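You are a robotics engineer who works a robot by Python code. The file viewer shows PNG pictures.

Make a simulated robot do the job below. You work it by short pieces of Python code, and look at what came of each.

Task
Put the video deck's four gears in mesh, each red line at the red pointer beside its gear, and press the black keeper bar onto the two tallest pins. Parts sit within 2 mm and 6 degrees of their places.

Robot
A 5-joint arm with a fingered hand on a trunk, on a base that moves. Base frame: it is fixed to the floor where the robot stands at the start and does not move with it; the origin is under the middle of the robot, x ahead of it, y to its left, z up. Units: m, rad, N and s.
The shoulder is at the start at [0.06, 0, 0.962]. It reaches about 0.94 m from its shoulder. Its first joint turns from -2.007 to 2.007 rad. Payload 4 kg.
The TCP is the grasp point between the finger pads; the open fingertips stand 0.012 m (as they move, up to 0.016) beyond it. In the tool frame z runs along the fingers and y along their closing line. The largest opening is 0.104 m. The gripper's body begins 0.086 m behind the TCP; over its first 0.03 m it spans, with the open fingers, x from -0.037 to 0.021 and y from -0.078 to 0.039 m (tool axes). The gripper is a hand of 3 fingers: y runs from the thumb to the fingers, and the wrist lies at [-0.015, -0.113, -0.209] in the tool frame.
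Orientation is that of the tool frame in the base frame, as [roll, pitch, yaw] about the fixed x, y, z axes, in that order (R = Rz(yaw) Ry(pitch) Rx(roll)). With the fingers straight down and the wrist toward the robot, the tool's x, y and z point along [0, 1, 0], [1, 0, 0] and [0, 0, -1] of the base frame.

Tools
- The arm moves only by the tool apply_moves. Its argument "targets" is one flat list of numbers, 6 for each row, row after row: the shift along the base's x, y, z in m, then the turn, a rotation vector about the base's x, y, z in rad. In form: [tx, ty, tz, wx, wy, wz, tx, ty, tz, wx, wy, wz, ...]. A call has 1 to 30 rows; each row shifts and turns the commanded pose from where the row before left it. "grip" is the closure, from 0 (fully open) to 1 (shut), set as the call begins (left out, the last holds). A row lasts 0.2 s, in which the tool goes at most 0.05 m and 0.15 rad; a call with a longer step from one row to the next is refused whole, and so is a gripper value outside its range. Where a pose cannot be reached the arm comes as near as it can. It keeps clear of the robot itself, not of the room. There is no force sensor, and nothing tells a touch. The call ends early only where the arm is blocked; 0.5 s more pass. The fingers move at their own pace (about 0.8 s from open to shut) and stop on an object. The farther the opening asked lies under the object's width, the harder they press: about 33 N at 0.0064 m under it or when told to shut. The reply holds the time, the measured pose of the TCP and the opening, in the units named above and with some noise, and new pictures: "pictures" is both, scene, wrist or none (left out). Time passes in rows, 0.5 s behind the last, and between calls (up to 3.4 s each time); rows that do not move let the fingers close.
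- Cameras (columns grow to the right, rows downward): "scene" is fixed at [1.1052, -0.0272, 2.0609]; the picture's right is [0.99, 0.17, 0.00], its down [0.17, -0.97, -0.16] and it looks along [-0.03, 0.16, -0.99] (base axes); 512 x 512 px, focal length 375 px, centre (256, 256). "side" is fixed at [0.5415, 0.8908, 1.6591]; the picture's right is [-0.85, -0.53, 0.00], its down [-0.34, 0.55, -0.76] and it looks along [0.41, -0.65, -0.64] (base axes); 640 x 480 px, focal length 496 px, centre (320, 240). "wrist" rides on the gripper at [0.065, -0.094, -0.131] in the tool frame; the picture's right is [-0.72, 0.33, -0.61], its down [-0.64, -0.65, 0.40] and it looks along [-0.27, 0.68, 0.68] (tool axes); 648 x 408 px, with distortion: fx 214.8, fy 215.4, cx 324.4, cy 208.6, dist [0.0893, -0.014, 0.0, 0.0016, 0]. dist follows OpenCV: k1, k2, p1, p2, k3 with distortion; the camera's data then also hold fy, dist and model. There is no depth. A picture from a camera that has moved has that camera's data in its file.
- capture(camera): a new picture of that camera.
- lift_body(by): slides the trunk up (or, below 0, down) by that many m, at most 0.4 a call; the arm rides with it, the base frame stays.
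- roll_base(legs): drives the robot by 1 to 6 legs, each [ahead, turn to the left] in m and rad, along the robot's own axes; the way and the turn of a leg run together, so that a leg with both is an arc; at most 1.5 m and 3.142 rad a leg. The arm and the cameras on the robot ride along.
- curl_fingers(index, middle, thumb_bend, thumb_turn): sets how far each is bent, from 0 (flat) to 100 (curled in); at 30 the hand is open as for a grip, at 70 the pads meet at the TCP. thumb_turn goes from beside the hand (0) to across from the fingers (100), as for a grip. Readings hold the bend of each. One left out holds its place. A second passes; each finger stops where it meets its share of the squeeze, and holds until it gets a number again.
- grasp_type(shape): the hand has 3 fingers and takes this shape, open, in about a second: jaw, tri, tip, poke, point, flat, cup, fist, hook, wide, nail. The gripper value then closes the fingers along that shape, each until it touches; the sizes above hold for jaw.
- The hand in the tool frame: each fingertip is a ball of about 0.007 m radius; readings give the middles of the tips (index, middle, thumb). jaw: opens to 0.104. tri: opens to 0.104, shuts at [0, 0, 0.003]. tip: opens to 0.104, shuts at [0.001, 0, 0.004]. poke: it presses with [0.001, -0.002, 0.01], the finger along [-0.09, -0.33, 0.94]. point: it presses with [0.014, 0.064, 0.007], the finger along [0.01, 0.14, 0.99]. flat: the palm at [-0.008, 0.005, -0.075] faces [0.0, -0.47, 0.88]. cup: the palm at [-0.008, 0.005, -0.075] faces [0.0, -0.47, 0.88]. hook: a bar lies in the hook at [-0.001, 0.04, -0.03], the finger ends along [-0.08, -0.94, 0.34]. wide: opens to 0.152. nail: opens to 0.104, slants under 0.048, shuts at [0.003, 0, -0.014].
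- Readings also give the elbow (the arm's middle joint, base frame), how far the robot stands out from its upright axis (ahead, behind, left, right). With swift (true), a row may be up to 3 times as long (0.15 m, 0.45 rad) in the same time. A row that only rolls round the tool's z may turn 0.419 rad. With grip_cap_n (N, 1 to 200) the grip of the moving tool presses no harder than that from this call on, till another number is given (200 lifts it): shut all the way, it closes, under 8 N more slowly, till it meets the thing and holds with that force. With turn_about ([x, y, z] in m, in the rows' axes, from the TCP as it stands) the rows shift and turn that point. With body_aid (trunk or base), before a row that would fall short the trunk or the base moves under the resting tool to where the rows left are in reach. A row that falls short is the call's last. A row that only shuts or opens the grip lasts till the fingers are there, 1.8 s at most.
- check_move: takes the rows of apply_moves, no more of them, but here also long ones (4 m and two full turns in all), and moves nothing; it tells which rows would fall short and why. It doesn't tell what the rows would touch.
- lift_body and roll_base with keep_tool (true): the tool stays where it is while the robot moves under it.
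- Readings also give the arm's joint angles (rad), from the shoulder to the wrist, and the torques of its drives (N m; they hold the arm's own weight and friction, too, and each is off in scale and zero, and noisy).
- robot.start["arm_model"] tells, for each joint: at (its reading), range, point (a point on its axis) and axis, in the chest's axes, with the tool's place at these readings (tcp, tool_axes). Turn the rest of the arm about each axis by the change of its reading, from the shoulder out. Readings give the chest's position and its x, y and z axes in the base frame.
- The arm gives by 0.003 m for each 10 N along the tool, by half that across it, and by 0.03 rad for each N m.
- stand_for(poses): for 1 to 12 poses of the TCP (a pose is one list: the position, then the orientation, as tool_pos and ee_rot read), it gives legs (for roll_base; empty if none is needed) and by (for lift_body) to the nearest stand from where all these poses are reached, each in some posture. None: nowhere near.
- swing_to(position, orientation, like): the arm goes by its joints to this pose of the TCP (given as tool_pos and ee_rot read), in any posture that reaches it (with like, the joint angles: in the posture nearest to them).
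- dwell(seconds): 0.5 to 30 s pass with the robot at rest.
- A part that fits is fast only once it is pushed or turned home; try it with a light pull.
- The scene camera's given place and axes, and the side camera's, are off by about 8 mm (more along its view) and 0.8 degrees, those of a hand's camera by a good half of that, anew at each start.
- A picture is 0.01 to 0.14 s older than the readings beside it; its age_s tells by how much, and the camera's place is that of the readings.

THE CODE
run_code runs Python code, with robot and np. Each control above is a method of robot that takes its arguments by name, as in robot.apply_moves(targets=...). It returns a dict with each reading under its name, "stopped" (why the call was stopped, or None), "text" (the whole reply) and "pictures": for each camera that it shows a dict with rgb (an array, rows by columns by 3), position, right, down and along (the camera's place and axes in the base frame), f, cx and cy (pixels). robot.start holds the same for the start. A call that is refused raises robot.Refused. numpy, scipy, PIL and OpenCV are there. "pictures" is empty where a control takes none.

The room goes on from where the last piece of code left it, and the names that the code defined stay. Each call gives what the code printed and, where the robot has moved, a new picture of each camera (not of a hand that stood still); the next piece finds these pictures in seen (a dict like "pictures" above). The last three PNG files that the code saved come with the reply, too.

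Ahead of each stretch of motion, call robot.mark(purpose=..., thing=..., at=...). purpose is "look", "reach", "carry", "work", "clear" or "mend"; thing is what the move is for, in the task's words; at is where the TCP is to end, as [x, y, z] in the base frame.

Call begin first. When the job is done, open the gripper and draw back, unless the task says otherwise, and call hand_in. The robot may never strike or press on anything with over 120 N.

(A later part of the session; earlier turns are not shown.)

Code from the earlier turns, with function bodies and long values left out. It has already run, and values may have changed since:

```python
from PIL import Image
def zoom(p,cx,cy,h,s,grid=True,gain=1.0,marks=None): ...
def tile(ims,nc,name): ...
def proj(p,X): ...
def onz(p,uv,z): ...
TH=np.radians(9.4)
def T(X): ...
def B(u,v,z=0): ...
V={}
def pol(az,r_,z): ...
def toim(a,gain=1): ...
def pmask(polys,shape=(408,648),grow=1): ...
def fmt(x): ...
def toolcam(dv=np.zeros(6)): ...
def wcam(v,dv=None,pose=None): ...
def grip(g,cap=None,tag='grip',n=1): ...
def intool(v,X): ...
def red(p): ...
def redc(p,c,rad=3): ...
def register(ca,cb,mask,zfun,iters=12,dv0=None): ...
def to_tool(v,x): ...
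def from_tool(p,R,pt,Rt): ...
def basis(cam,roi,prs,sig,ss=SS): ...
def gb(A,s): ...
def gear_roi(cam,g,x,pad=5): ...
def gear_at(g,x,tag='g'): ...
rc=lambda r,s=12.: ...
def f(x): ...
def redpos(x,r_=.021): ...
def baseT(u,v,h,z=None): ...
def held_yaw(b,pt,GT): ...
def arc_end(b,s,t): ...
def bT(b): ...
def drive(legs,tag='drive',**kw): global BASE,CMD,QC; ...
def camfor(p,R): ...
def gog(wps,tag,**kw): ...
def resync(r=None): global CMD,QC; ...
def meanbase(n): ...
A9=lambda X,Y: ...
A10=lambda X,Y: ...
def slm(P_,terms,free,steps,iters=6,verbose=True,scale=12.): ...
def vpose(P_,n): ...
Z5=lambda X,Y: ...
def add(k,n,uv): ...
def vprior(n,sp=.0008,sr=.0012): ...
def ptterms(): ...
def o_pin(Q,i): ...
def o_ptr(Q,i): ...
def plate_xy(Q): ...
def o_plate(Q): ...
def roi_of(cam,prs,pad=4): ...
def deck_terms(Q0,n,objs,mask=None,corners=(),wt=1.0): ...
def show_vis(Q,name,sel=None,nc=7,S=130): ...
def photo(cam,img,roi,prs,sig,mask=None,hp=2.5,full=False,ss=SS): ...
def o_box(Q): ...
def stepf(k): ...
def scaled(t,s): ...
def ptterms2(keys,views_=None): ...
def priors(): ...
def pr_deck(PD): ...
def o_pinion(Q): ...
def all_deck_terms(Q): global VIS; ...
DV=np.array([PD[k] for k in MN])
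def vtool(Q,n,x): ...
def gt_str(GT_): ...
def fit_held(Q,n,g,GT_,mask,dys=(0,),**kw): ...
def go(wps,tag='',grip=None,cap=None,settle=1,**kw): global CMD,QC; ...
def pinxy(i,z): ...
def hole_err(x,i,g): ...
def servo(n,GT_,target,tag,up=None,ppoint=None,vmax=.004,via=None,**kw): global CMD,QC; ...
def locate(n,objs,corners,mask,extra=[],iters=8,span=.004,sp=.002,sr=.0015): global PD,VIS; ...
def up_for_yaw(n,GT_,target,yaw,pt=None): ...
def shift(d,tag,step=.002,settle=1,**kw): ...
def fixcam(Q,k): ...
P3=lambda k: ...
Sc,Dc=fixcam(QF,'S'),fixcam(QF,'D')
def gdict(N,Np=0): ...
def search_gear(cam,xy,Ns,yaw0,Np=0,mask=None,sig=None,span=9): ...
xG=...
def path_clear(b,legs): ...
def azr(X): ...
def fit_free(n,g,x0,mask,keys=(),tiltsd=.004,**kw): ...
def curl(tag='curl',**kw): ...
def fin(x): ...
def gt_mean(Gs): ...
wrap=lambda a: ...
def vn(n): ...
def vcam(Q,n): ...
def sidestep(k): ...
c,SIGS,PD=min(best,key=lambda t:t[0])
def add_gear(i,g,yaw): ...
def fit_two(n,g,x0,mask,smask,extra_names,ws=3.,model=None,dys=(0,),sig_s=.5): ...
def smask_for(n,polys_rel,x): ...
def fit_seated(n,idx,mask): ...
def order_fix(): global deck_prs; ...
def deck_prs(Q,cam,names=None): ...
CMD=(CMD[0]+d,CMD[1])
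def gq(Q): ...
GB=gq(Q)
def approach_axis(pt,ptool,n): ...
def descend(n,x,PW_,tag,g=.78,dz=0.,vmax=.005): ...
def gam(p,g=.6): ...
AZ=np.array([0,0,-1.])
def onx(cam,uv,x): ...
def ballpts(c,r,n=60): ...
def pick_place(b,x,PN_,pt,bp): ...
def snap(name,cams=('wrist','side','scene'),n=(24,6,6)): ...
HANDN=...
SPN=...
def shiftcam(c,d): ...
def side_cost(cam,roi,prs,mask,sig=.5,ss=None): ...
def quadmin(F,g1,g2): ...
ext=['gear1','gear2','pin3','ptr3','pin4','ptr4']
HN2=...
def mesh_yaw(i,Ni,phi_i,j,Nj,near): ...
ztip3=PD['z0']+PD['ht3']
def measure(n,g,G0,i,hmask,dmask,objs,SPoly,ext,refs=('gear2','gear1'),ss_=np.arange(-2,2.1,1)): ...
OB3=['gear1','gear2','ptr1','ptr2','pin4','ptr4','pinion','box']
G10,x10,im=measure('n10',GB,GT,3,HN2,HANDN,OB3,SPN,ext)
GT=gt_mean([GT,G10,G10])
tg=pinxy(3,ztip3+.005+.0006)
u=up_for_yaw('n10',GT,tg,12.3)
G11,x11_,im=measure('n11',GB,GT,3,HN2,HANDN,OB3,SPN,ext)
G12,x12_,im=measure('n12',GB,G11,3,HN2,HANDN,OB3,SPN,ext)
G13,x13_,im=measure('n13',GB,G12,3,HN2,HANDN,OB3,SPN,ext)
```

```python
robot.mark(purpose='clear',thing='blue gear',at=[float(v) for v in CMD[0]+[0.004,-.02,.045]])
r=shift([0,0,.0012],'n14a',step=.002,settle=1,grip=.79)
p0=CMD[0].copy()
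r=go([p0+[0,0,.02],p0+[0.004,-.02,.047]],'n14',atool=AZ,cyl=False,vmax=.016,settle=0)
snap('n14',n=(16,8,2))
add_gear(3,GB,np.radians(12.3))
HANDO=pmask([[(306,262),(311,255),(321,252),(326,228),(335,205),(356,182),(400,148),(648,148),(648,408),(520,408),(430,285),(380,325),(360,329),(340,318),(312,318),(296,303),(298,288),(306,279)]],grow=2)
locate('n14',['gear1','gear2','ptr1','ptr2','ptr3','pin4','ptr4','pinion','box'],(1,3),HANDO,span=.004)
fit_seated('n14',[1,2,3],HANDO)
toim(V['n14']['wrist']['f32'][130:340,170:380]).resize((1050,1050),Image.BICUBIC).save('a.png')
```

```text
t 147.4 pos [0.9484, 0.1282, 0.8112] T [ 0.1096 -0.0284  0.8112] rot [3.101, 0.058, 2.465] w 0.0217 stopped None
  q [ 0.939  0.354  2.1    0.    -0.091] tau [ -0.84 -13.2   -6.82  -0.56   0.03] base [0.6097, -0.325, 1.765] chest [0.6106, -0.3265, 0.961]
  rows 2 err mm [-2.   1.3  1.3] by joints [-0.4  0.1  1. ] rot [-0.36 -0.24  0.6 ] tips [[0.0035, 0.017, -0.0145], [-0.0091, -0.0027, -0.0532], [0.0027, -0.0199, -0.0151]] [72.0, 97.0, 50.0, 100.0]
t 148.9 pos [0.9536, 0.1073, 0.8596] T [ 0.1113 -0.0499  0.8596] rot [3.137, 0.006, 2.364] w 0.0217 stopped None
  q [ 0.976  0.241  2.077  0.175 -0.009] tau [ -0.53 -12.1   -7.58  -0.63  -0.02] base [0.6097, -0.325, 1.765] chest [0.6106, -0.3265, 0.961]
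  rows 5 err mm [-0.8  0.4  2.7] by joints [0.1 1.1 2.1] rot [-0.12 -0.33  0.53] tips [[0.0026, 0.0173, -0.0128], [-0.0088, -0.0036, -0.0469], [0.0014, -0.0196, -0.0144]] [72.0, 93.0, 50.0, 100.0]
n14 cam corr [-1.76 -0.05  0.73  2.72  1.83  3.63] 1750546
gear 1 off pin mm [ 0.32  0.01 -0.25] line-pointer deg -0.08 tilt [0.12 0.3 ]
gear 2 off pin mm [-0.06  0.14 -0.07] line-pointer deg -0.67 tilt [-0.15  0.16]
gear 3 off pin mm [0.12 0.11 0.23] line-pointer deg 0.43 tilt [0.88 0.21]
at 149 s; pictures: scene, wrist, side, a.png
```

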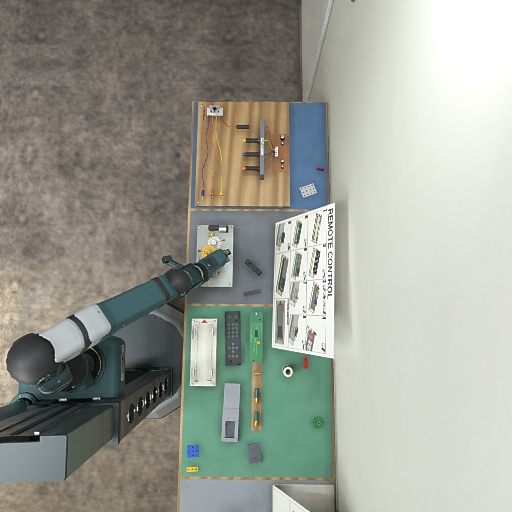

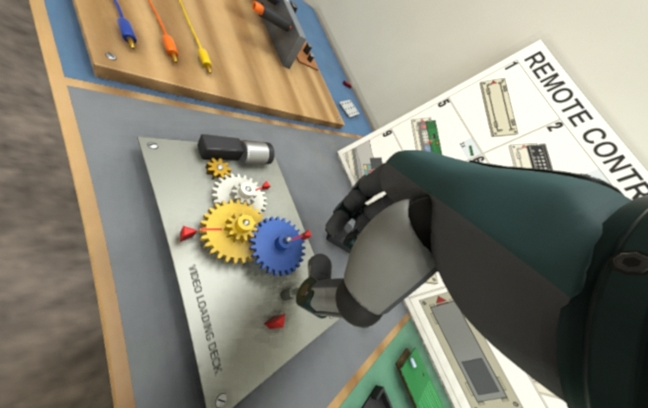

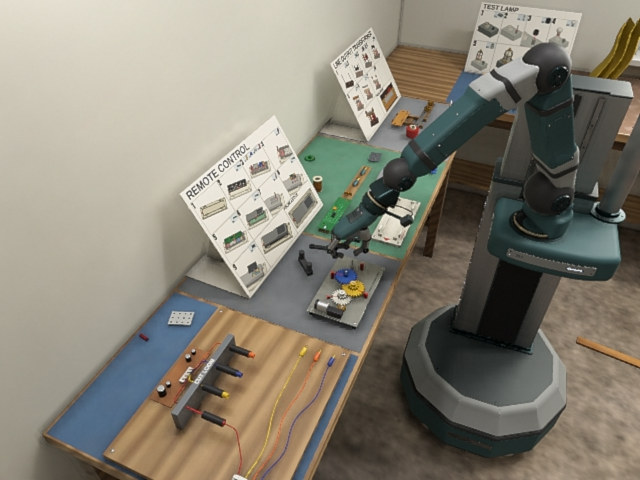

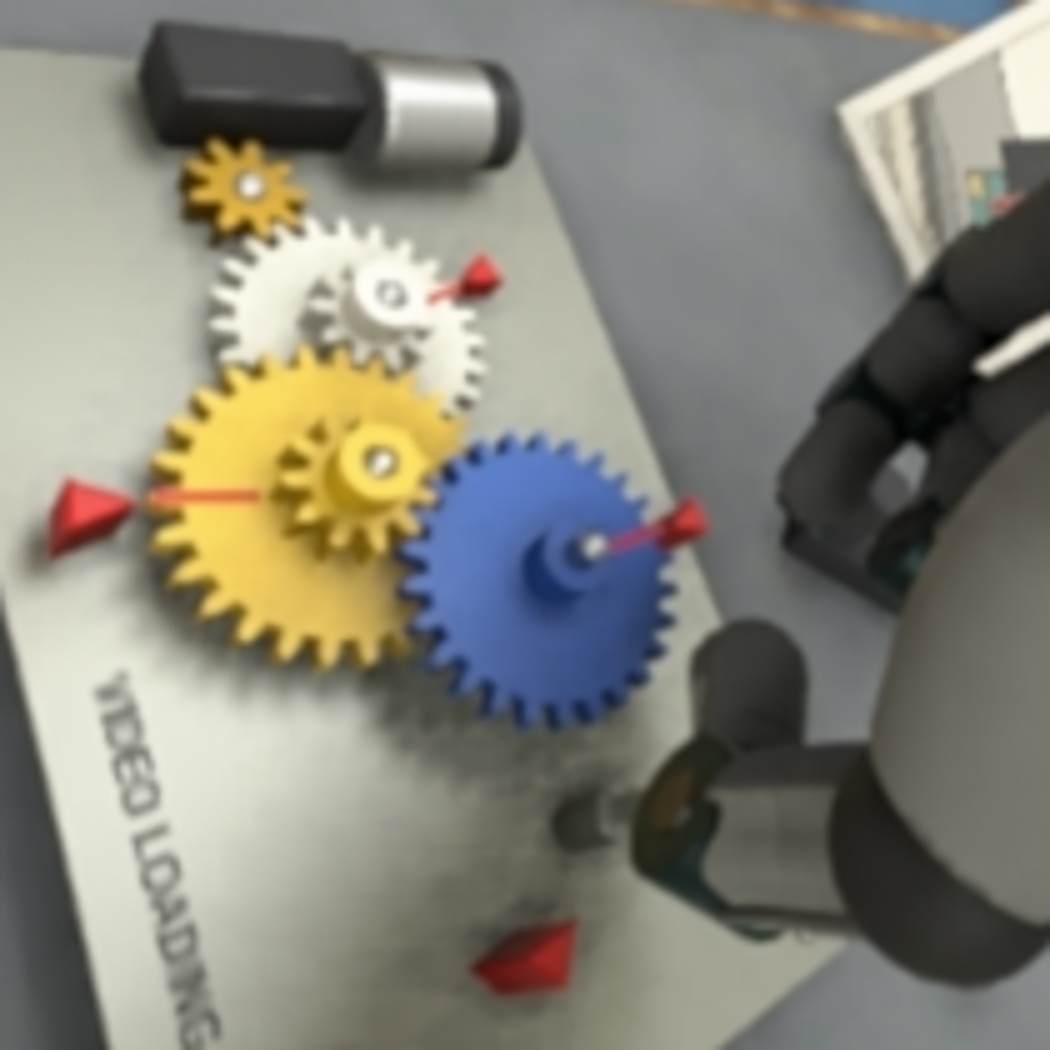

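```python
ims=[]
for n in['b1','b2','b3','n2']:
    cm=vcam(PD,n);mk_=[]
    for u_,col in((.48,(255,0,0)),(.50,(0,255,0)),(.52,(0,0,255))):
        for v_ in np.arange(-.7,-.3,.01): mk_.append((*proj(cm,B(u_,v_,.78))[0],col))
    c=proj(cm,xG[:3])[0];print(n,c);ims.append(zoom(cm,min(max(c[0],70),578),min(max(c[1],70),338),70,4,marks=mk_+[c]))
for cm,nm in((dict(Sc,f32=V['n14']['scene']['f32']),'scene'),(vcam(PD,'side:n14'),'side')):
    mk_=[]
    for u_,col in((.48,(255,0,0)),(.50,(0,255,0)),(.52,(0,0,255))):
        for v_ in np.arange(-.7,-.3,.02): mk_.append((*proj(cm,B(u_,v_,.78))[0],col))
    c=proj(cm,xG[:3])[0];ims.append(zoom(cm,c[0],c[1],35,8,marks=mk_+[c]))
tile(ims,3,'a.png')
print(azr(xG),T(xG[:3]))
```

```text
b1 [352.5433 200.4214]
b2 [375.1709 221.8458]
b3 [378.6524 222.7865]
n2 [373.3324 154.8   ]
(np.float64(-14.657205541286658), np.float64(0.7549801818266865)) [ 0.4309 -0.5529  0.7862]
at 149 s; pictures: a.png
```

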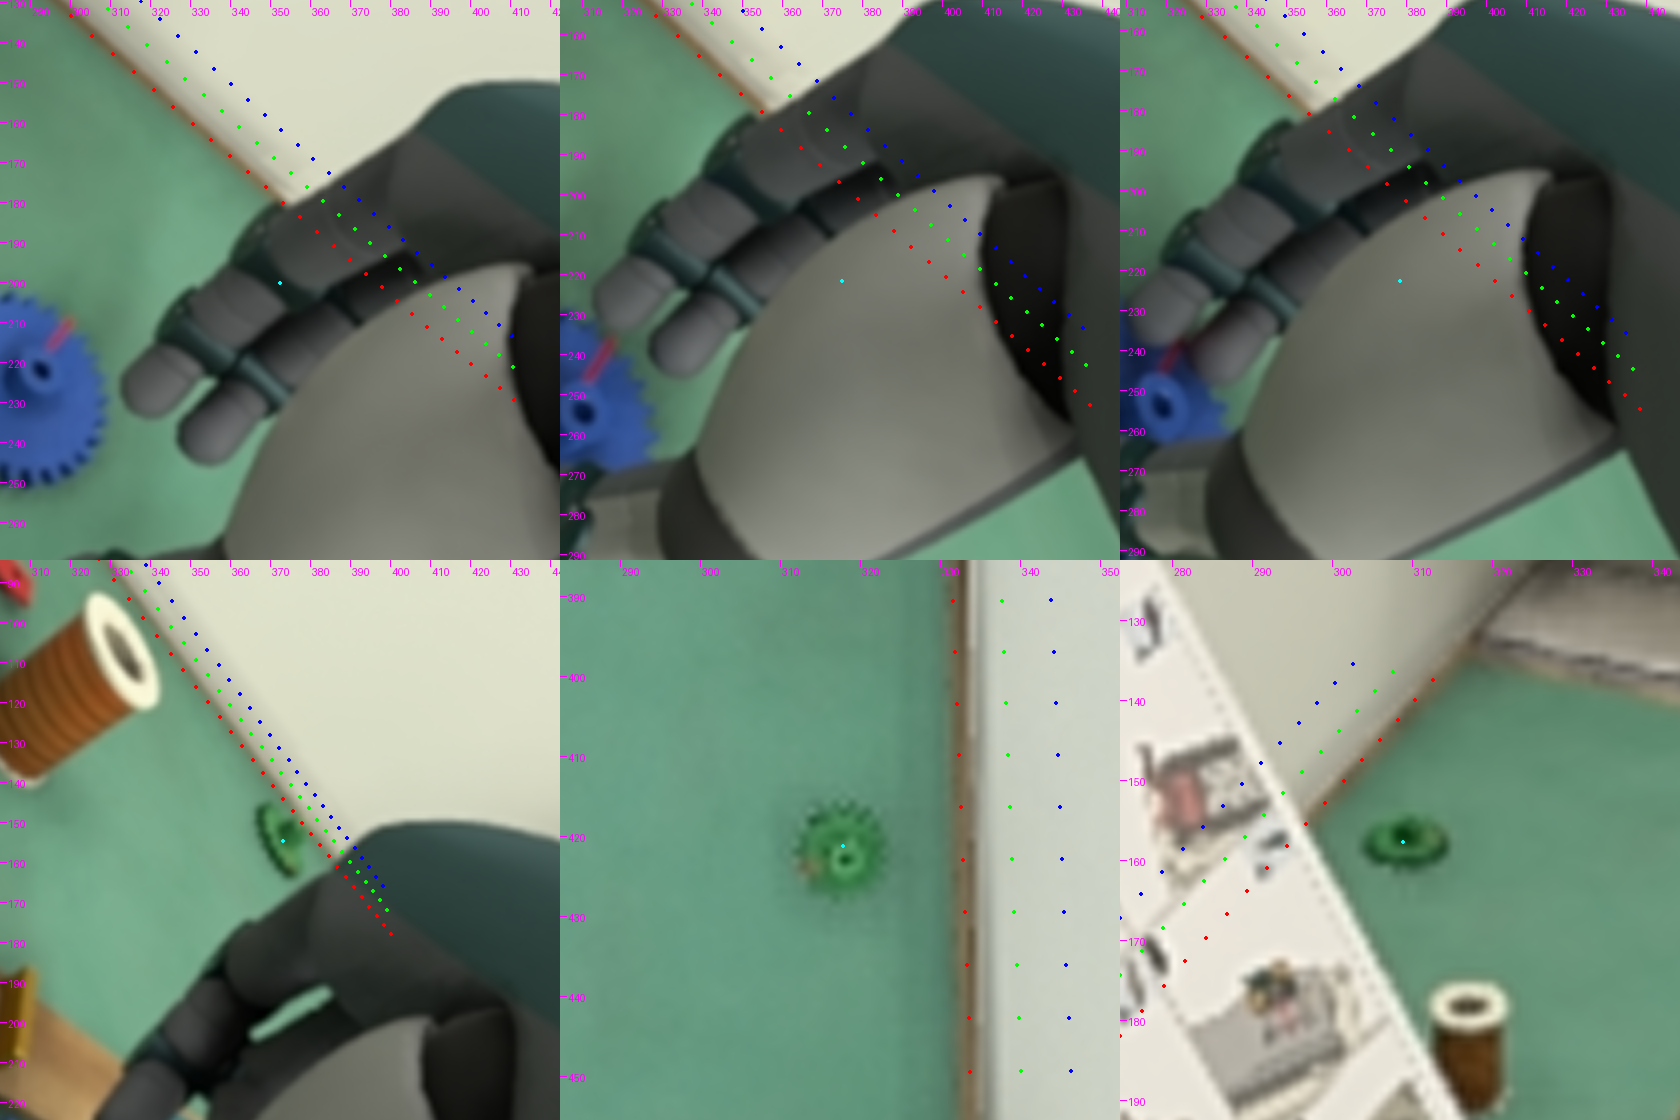

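```python
sc=dict(Sc,f32=V['n14']['scene']['f32'])
for uv in[(302,95),(302.5,60),(302,20),(304,95),(310,100)]: print(uv,T(onz(sc,uv,0.))[:2], T(onz(sc,uv,0.08))[:2])
for nm,uv,x in[('DIP',(347,211),.002),('PIP',(363,189),.004),('PIP near face',(356,186),.012),('DIP near face',(338,209),.010)]: print(nm,(onx(t_:=toolcam(DV),uv,x)*1e3).round(1))
cs=vcam(PD,'side:n14');mk_=[]
for u_,col in((.49,(255,0,0)),(.50,(0,255,0)),(.52,(0,0,255))):
    for v_ in np.arange(-3,3,.05): mk_.append((*proj(sc,B(u_,v_,0.))[0],col))
mk2=[]
for u_,col in((.49,(255,0,0)),(.51,(0,255,0)),(.53,(0,0,255))):
    for v_ in np.arange(-3,1,.03): mk2.append((*proj(cs,B(u_,v_,0.78))[0],col))
tile([zoom(sc,315,60,60,6,marks=mk_),zoom(cs,370,80,60,6,marks=mk2),zoom(gam(V['n14']['wrist']),355,205,40,9)],3,'a.png')
```

```text
(302, 95) [0.5142 1.0697] [0.5035 1.0201]
(302.5, 60) [0.5231 1.2982] [0.5121 1.2396]
(302, 20) [0.5271 1.5682] [0.516  1.4991]
(304, 95) [0.5261 1.0696] [0.5149 1.02  ]
(310, 100) [0.5607 1.0372] [0.5483 0.9888]
DIP [  2.   31.4 -23.1]
PIP [  4.   47.1 -38.5]
PIP near face [ 12.   41.  -40.1]
DIP near face [ 10.   26.5 -22.5]
at 149 s; pictures: none, as the robot has not moved
```

```python
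GG=dict(GB,N=17,ro=GB['ro']-.009)
xG=np.array([1.3511,-0.3368,0.7865,np.radians(-149),0,0])
robot.mark(purpose='reach',thing='green gear',at=[float(xG[0]),float(xG[1]),.778])
azg,rg=azr(xG);PN=np.array([.0025,.008,.020])
r=go([pol(15,.51,.85),pol(-10,.58,.84),pol(azg,rg-.05,.805),xG[:3]],'g1',ptool=PN,atool=AZ,vmax=.045)
snap('g1',n=(24,8,4))
HN21b=pmask([[(308,261),(312,256),(321,253.5),(330,256),(334,279),(350,279),(350,330),(290,320),(295,291),(306,280)],[(324,229),(330,236),(340,236),(352,212),(360,190),(335,205)],[(342,244),(350,230),(380,220),(380,290),(344,290),(347,255)]],grow=1)
c=proj(vcam(PD,'g1'),xG[:3])[0];print(c)
tile([zoom(gam(V['g1']['wrist'],.8),c[0],c[1],35,12,marks=[c])],1,'a.png')
```

```text
t 153.5 pos [1.3415, -0.3359, 0.8094] T [ 0.4216 -0.5505  0.8094] rot [-3.14, 0.007, 1.465] w 0.0217 stopped None
  q [ 1.874  0.935  1.065  0.496 -0.009] tau [ -0.77 -23.1   -8.13  -0.79   0.03] base [0.6097, -0.325, 1.765] chest [0.6106, -0.3265, 0.961]
  rows 21 err mm [-1.4  2.5  2.9] by joints [-0.1  1.1  2.9] rot [-0.31  0.06  0.53] tips [[0.0026, 0.0173, -0.0128], [-0.0088, -0.0036, -0.0469], [0.0014, -0.0196, -0.0144]] [72.0, 93.0, 50.0, 100.0]
[305.8421 249.5421]
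at 153 s; pictures: scene, wrist, side, a.png
```

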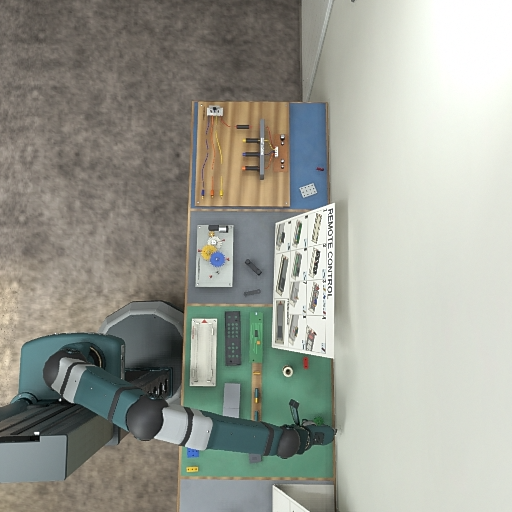

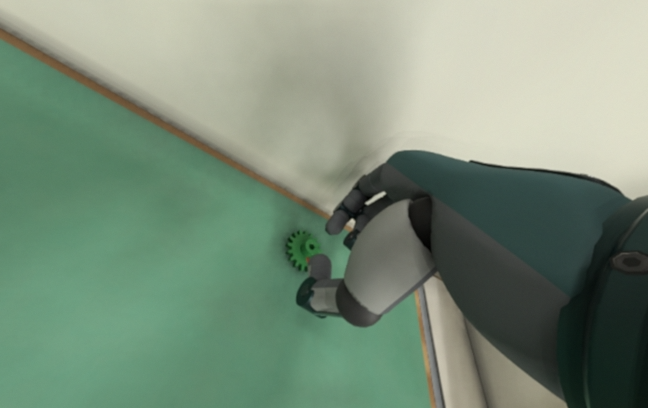

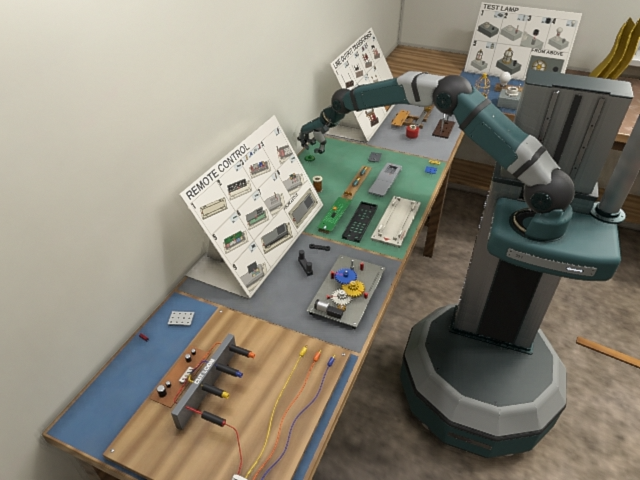

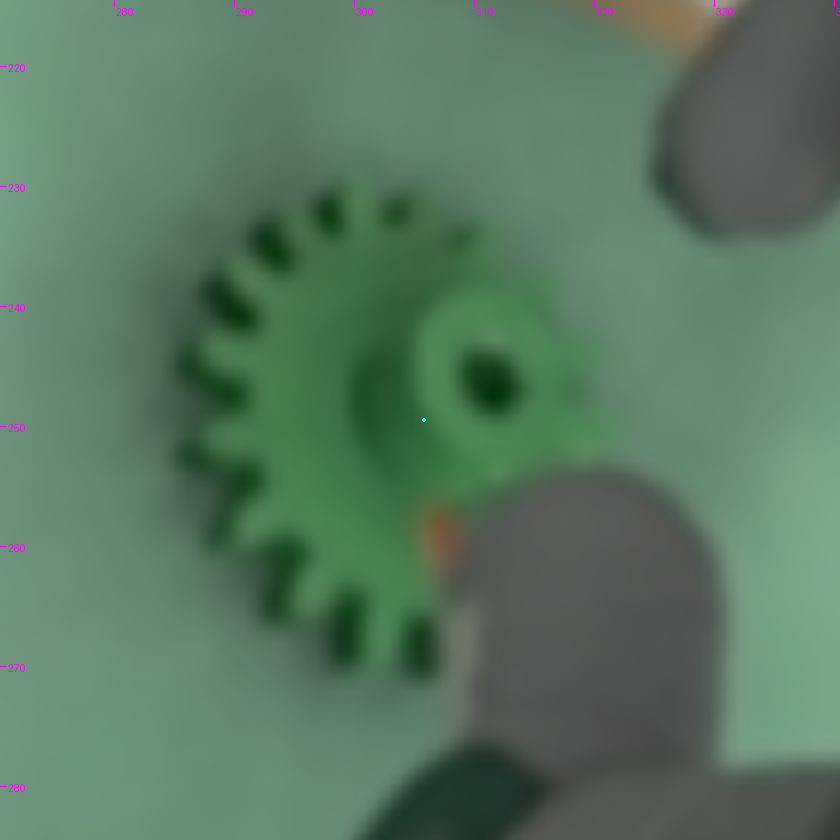

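```python
rs=[]
for yw in(-160,-155,-150,-145,-140):
    x0=xG.copy();x0[3]=np.radians(yw);x0[0]-=.0003;x0[1]+=.0008;rs.append(fit_free('g1',GG,x0,HN21b))
tile([i for b in rs[1:4] for i in b[2]],3,'a.png')
```

```text
g1 108496 xyz [ 1.3507 -0.3362  0.7872] yaw -160.72 tilt [-0.02 -0.01] {}
g1 33668 xyz [ 1.3507 -0.336   0.7873] yaw -149.99 tilt [0.01 0.01] {}
g1 33151 xyz [ 1.351  -0.3363  0.7868] yaw -149.82 tilt [-0.01 -0.02] {}
g1 33148 xyz [ 1.3518 -0.3369  0.7856] yaw -149.68 tilt [ 0.   -0.05] {}
g1 106235 xyz [ 1.3511 -0.3365  0.7865] yaw -139.75 tilt [-0.02  0.01] {}
at 153 s; pictures: a.png
```

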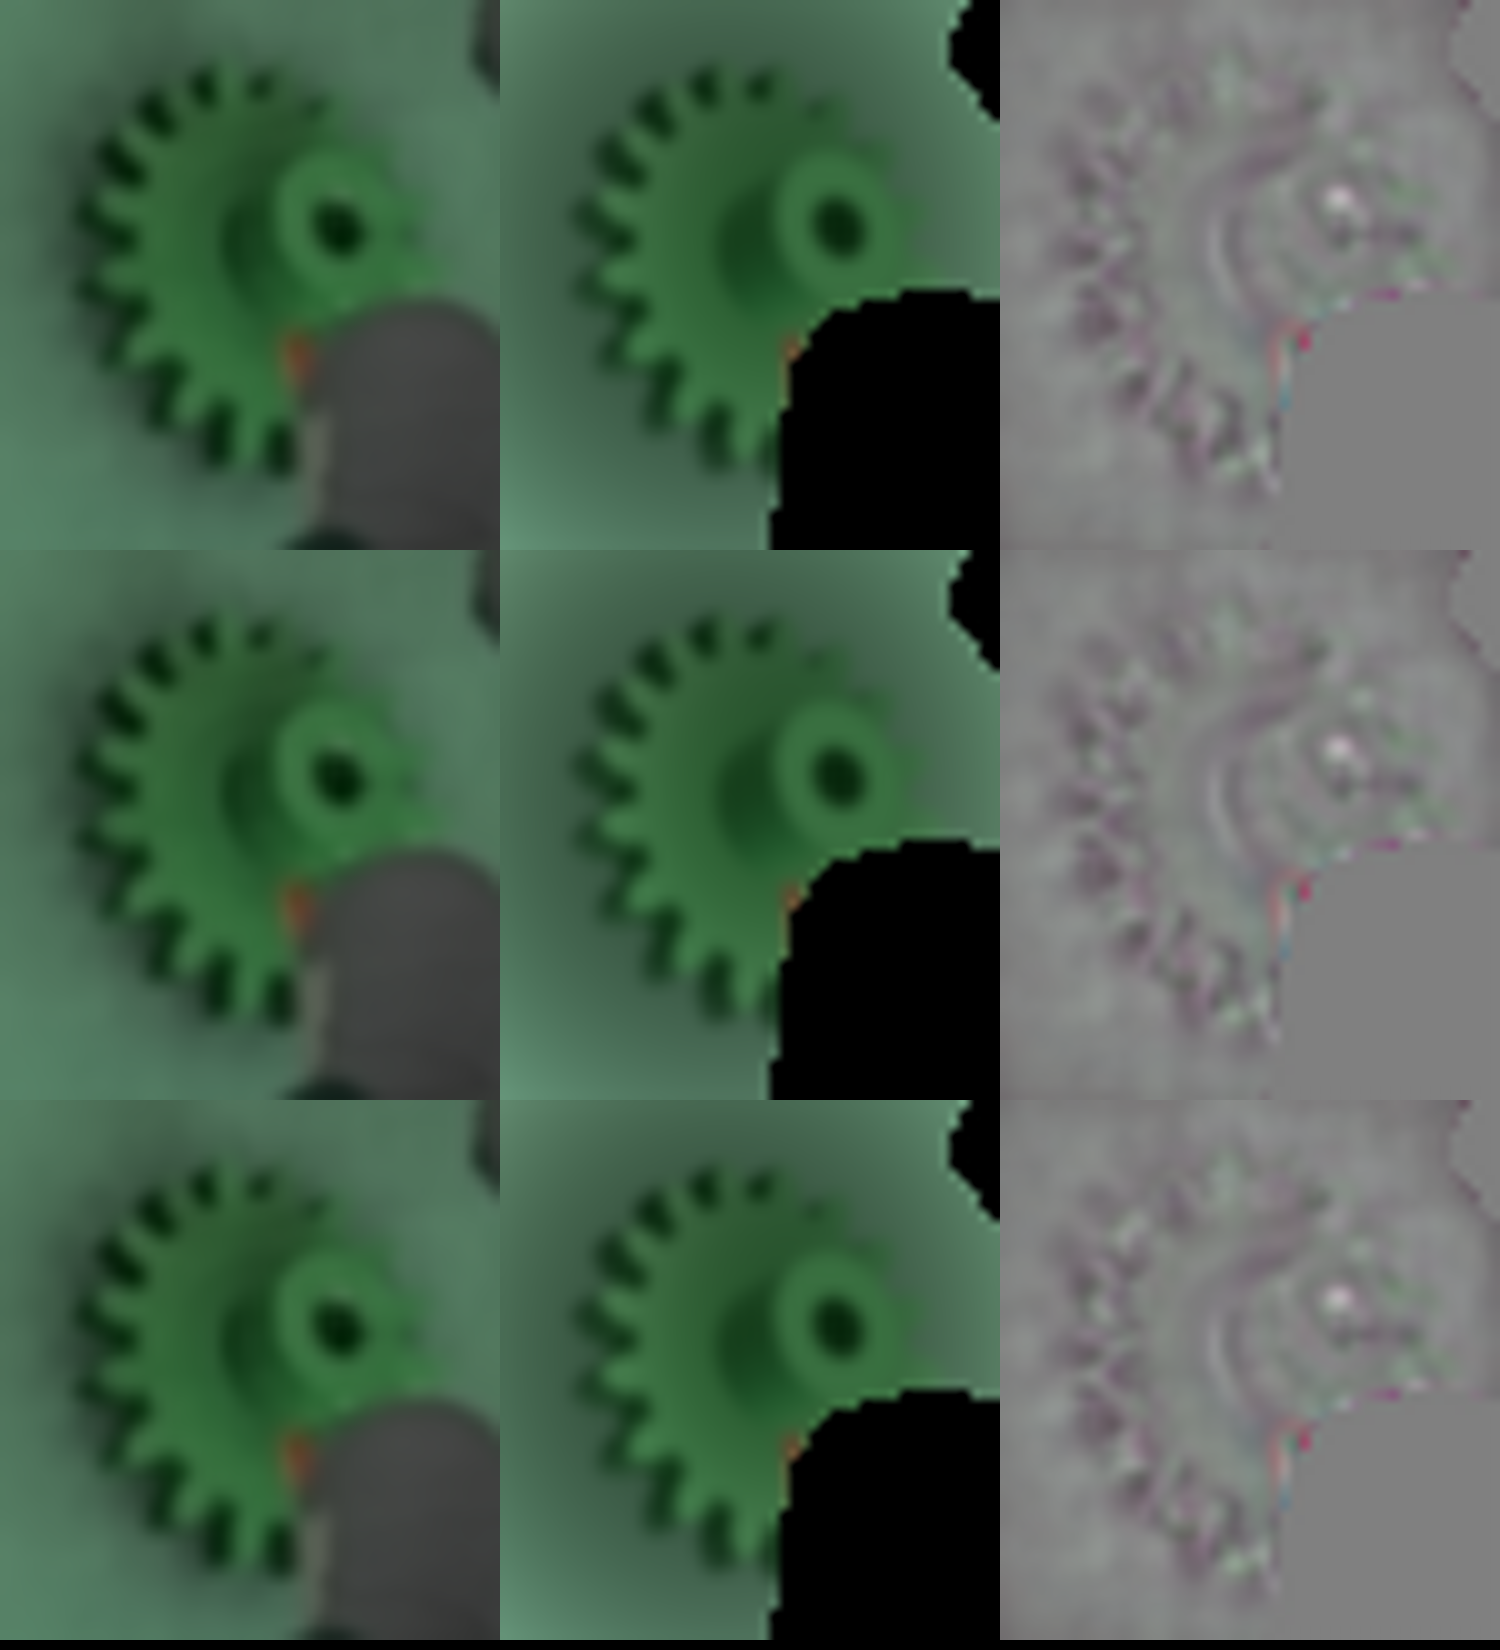

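```python
xG1=(rs[2][1]+rs[3][1])/2
r=descend('g1',xG1,np.array([.0027,-.0016,-.0076]),'g2',g=None,vmax=.006)
snap('g2',n=(24,8,2))
g,xG2,im=fit_free('g2',GG,xG1,HN21b);print(gt_str(vtool(PD,'g2',xG2)))
tile(im+[zoom(gam(V['n4']['wrist']),325,245,30,9),zoom(gam(V['g2']['wrist']),325,245,30,9)],3,'a.png')
```

```text
move mm [  9.96  -2.2  -30.86]
t 155.2 pos [1.352, -0.3399, 0.7782] T [ 0.4313 -0.5562  0.7782] rot [-3.141, 0.005, 1.463] w 0.0222 stopped None
  q [ 1.876  1.016  1.009  0.471 -0.01 ] tau [ -1.22 -22.76  -7.66  -0.65   0.04] base [0.6097, -0.325, 1.765] chest [0.6107, -0.3265, 0.9611]
  rows 8 err mm [-0.8  0.7  2.6] by joints [-0.3  0.6  0.9] rot [-0.35  0.06  0.54] tips [[0.0036, 0.0183, -0.0146], [-0.0088, -0.0036, -0.0469], [0.0014, -0.0196, -0.0144]] [72.0, 93.0, 50.0, 100.0]
g2 24543 xyz [ 1.3509 -0.3352  0.7854] yaw -150.13 tilt [ 0.02 -0.01] {}
tool xyz [ 4.51 -2.07 -8.81] yaw 126.01 tilt [-0.04 -0.38]
at 155 s; pictures: scene, wrist, side, a.png
```

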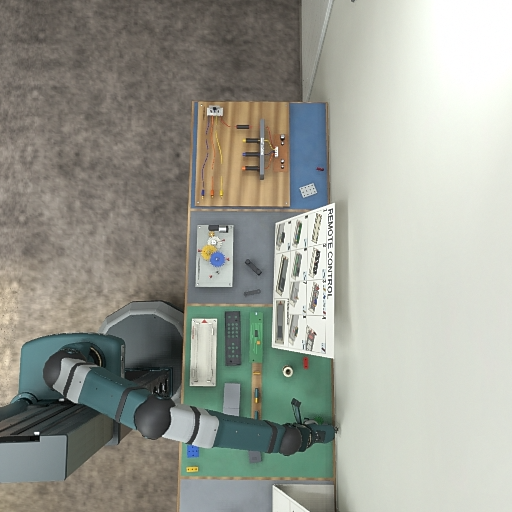

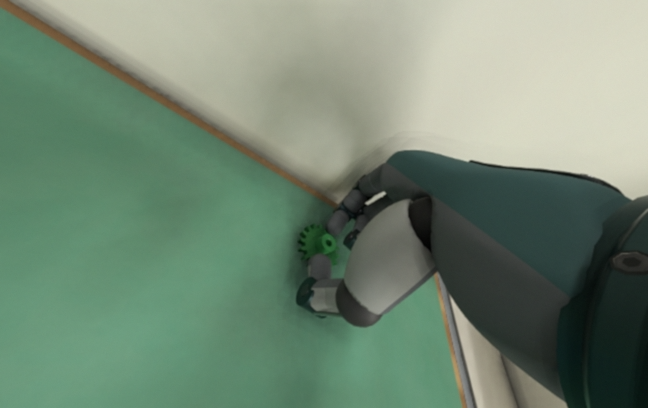

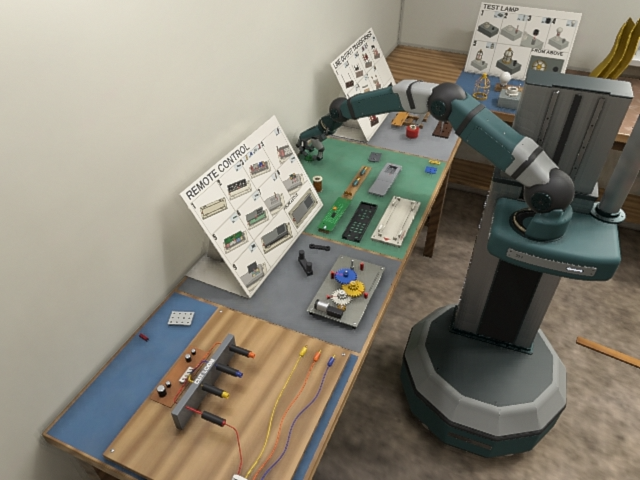

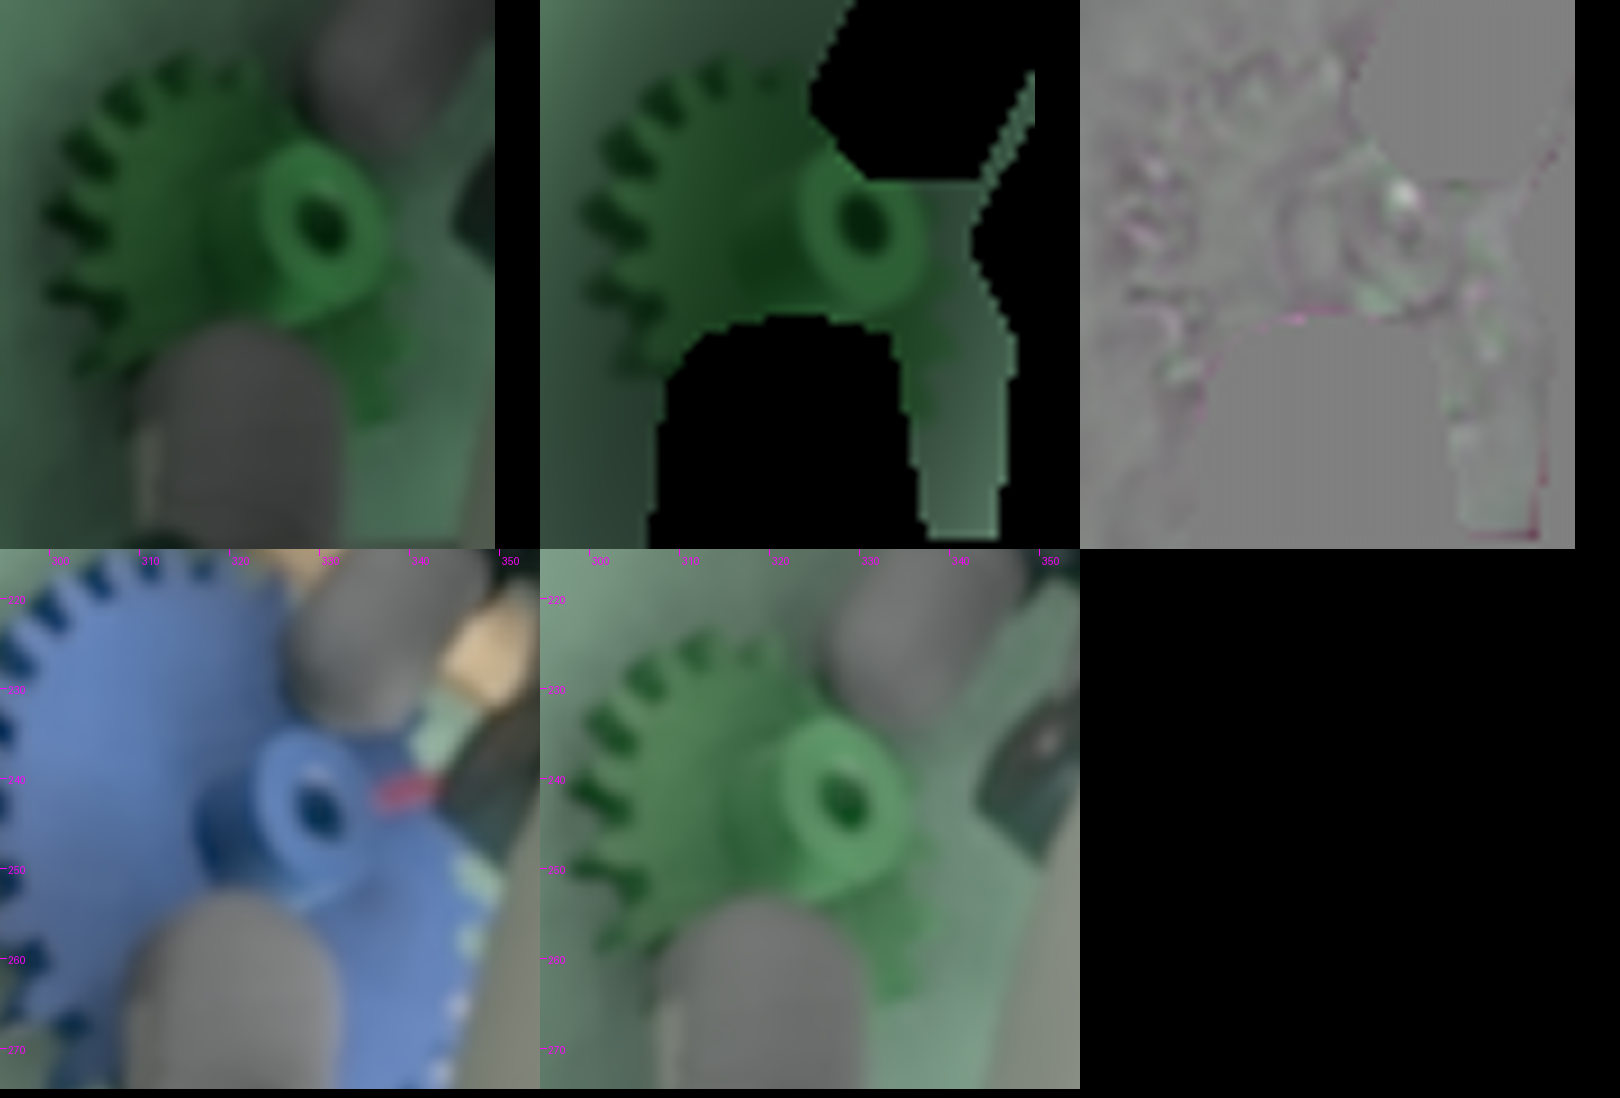

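```python
p,R=vpose(PD,'g2');d=R@np.array([.0012,-.0003,.0012])
r=go([CMD[0]+d],'g3a',atool=AZ,cyl=False,vmax=.003,settle=0)
r=grip(1.0,5,'g3')
snap('g3',n=(3,1,1))
G3_,xg3,im=fit_held(PD,'g3',GG,(np.array([.003,-.002,-.0085]),vtool(PD,'g2',xG2)[1]),HN2,dys=(-4,0,4))
tile(im+[zoom(gam(V['n5']['wrist']),325,245,30,9),zoom(gam(V['g3']['wrist']),325,245,30,9)],3,'a.png')
```

```text
t 155.6 pos [1.3519, -0.3392, 0.7768] T [ 0.4313 -0.5554  0.7768] rot [3.14, 0.005, 1.463] w 0.022 stopped None
  q [ 1.874  1.016  1.009  0.469 -0.009] tau [ -1.23 -20.76  -6.71  -0.45   0.03] base [0.6097, -0.325, 1.765] chest [0.6105, -0.3265, 0.9611]
  rows 1 err mm [-0.8  0.1  2.4] by joints [0.4 0.9 2.4] rot [-0.33 -0.05  0.52] tips [[0.0036, 0.0183, -0.0146], [-0.0088, -0.0036, -0.0469], [0.0014, -0.0196, -0.0144]] [72.0, 93.0, 50.0, 100.0]
t 156.4 pos [1.3519, -0.3388, 0.7767] T [ 0.4314 -0.5551  0.7767] rot [3.139, 0.005, 1.465] w 0.0136 stopped None
  q [ 1.874  1.016  1.009  0.468 -0.009] tau [ -0.93 -20.69  -6.91  -0.19   0.  ] base [0.6097, -0.325, 1.765] chest [0.6105, -0.3265, 0.961]
  tips [[0.003, 0.0118, -0.0143], [-0.0088, -0.0036, -0.0469], [0.0019, -0.0163, -0.0148]] [74.0, 93.0, 50.0, 100.0]
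g3 38271 xyz [ 1.3507 -0.3352  0.7847] yaw -148.95 tilt [ 1.49 -2.78] tool xyz [ 2.88 -2.91 -7.79] yaw 127.12 tilt [-2.46 -2.09]
at 156 s; pictures: scene, wrist, side, a.png
```

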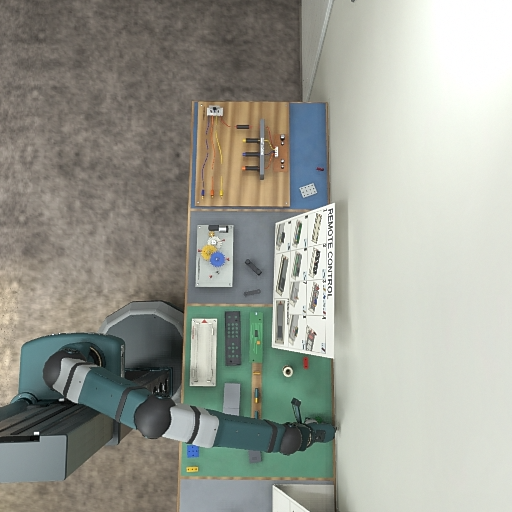

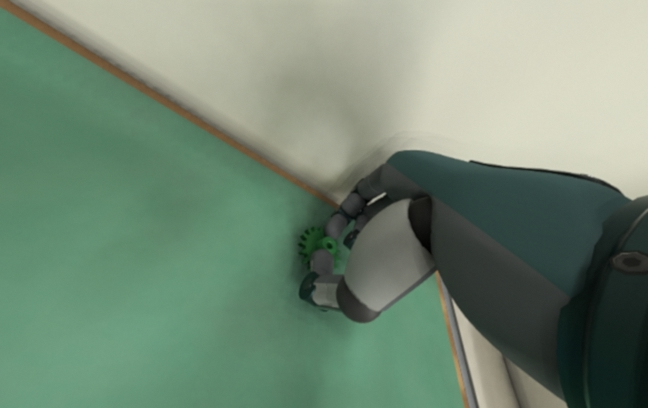

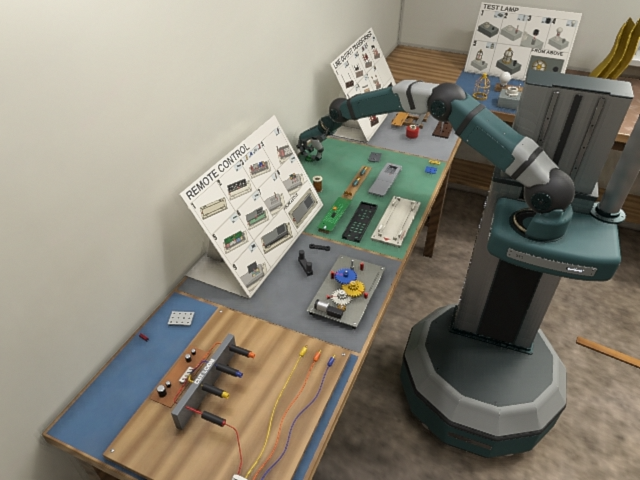

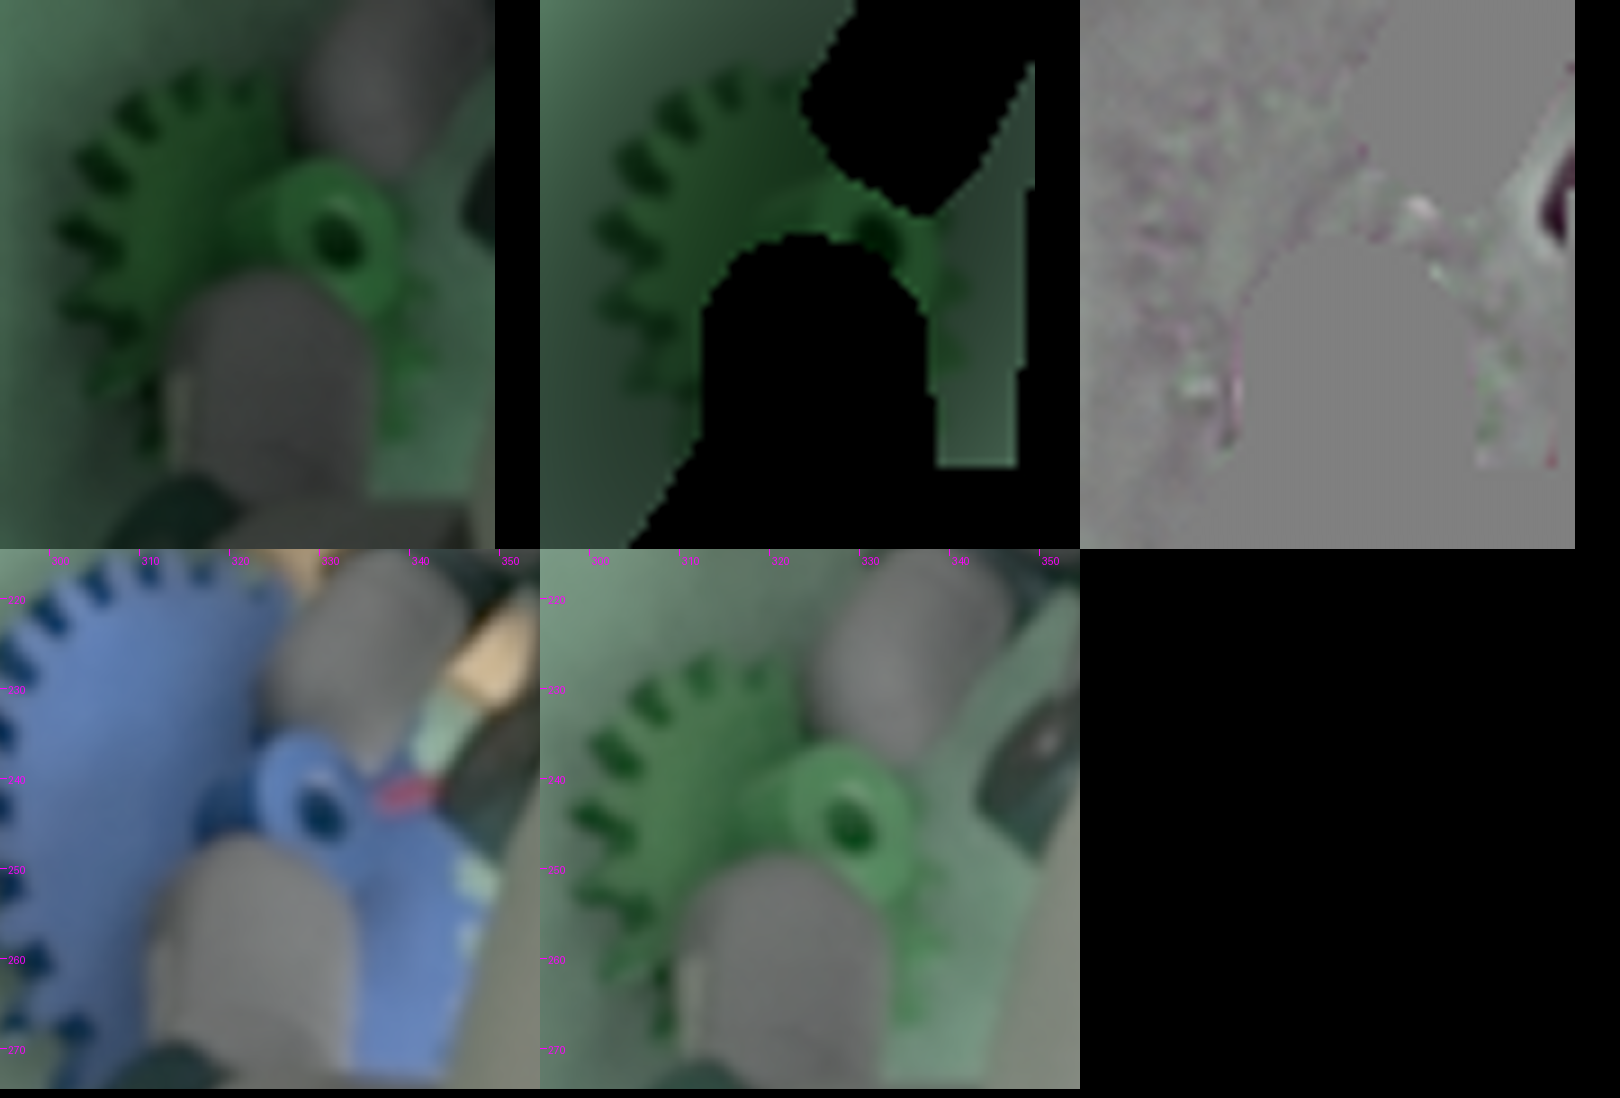

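```python
robot.mark(purpose='carry',thing='green gear',at=[float(PD['x4']),float(PD['y4']),float(PD['z0']+PD['hc4']+.005-.008)])
p0=CMD[0].copy();back=-np.array([np.cos(np.radians(azg)+TH),np.sin(np.radians(azg)+TH),0])
r=go([p0+[0,0,.008],p0+[0,0,.018]+back*.012],'g4',atool=AZ,cyl=False,vmax=.007,settle=0)
snap('g4',n=(8,1,1))
G4_,xg4,im=fit_held(PD,'g4',GG,G3_,HN2,dys=(-4,0,4))
tile(im+[zoom(gam(V['n8']['wrist']),325,245,30,9),zoom(gam(V['g4']['wrist']),325,245,30,9)],3,'a.png')
```

```text
t 157.9 pos [1.3396, -0.3381, 0.7932] T [ 0.4194 -0.5524  0.7932] rot [3.141, 0.005, 1.465] w 0.0094 stopped None
  q [ 1.876  0.948  1.089  0.459 -0.009] tau [ -1.01 -22.57  -8.49  -0.64   0.  ] base [0.6097, -0.325, 1.765] chest [0.6108, -0.3265, 0.961]
  rows 5 err mm [-1.1  0.1  0.8] by joints [-0.3 -0.3  0.7] rot [-0.31  0.06  0.43] tips [[0.0042, 0.0079, -0.0132], [-0.0078, -0.0035, -0.0538], [0.0022, -0.0156, -0.0161]] [75.0, 97.0, 50.0, 100.0]
g4 26541 xyz [ 1.3359 -0.3353  0.8013] yaw -147.14 tilt [1.61 0.45] tool xyz [ 2.66 -4.85 -8.1 ] yaw 129.06 tilt [ 0.6  -1.87]
at 158 s; pictures: scene, wrist, side, a.png
```

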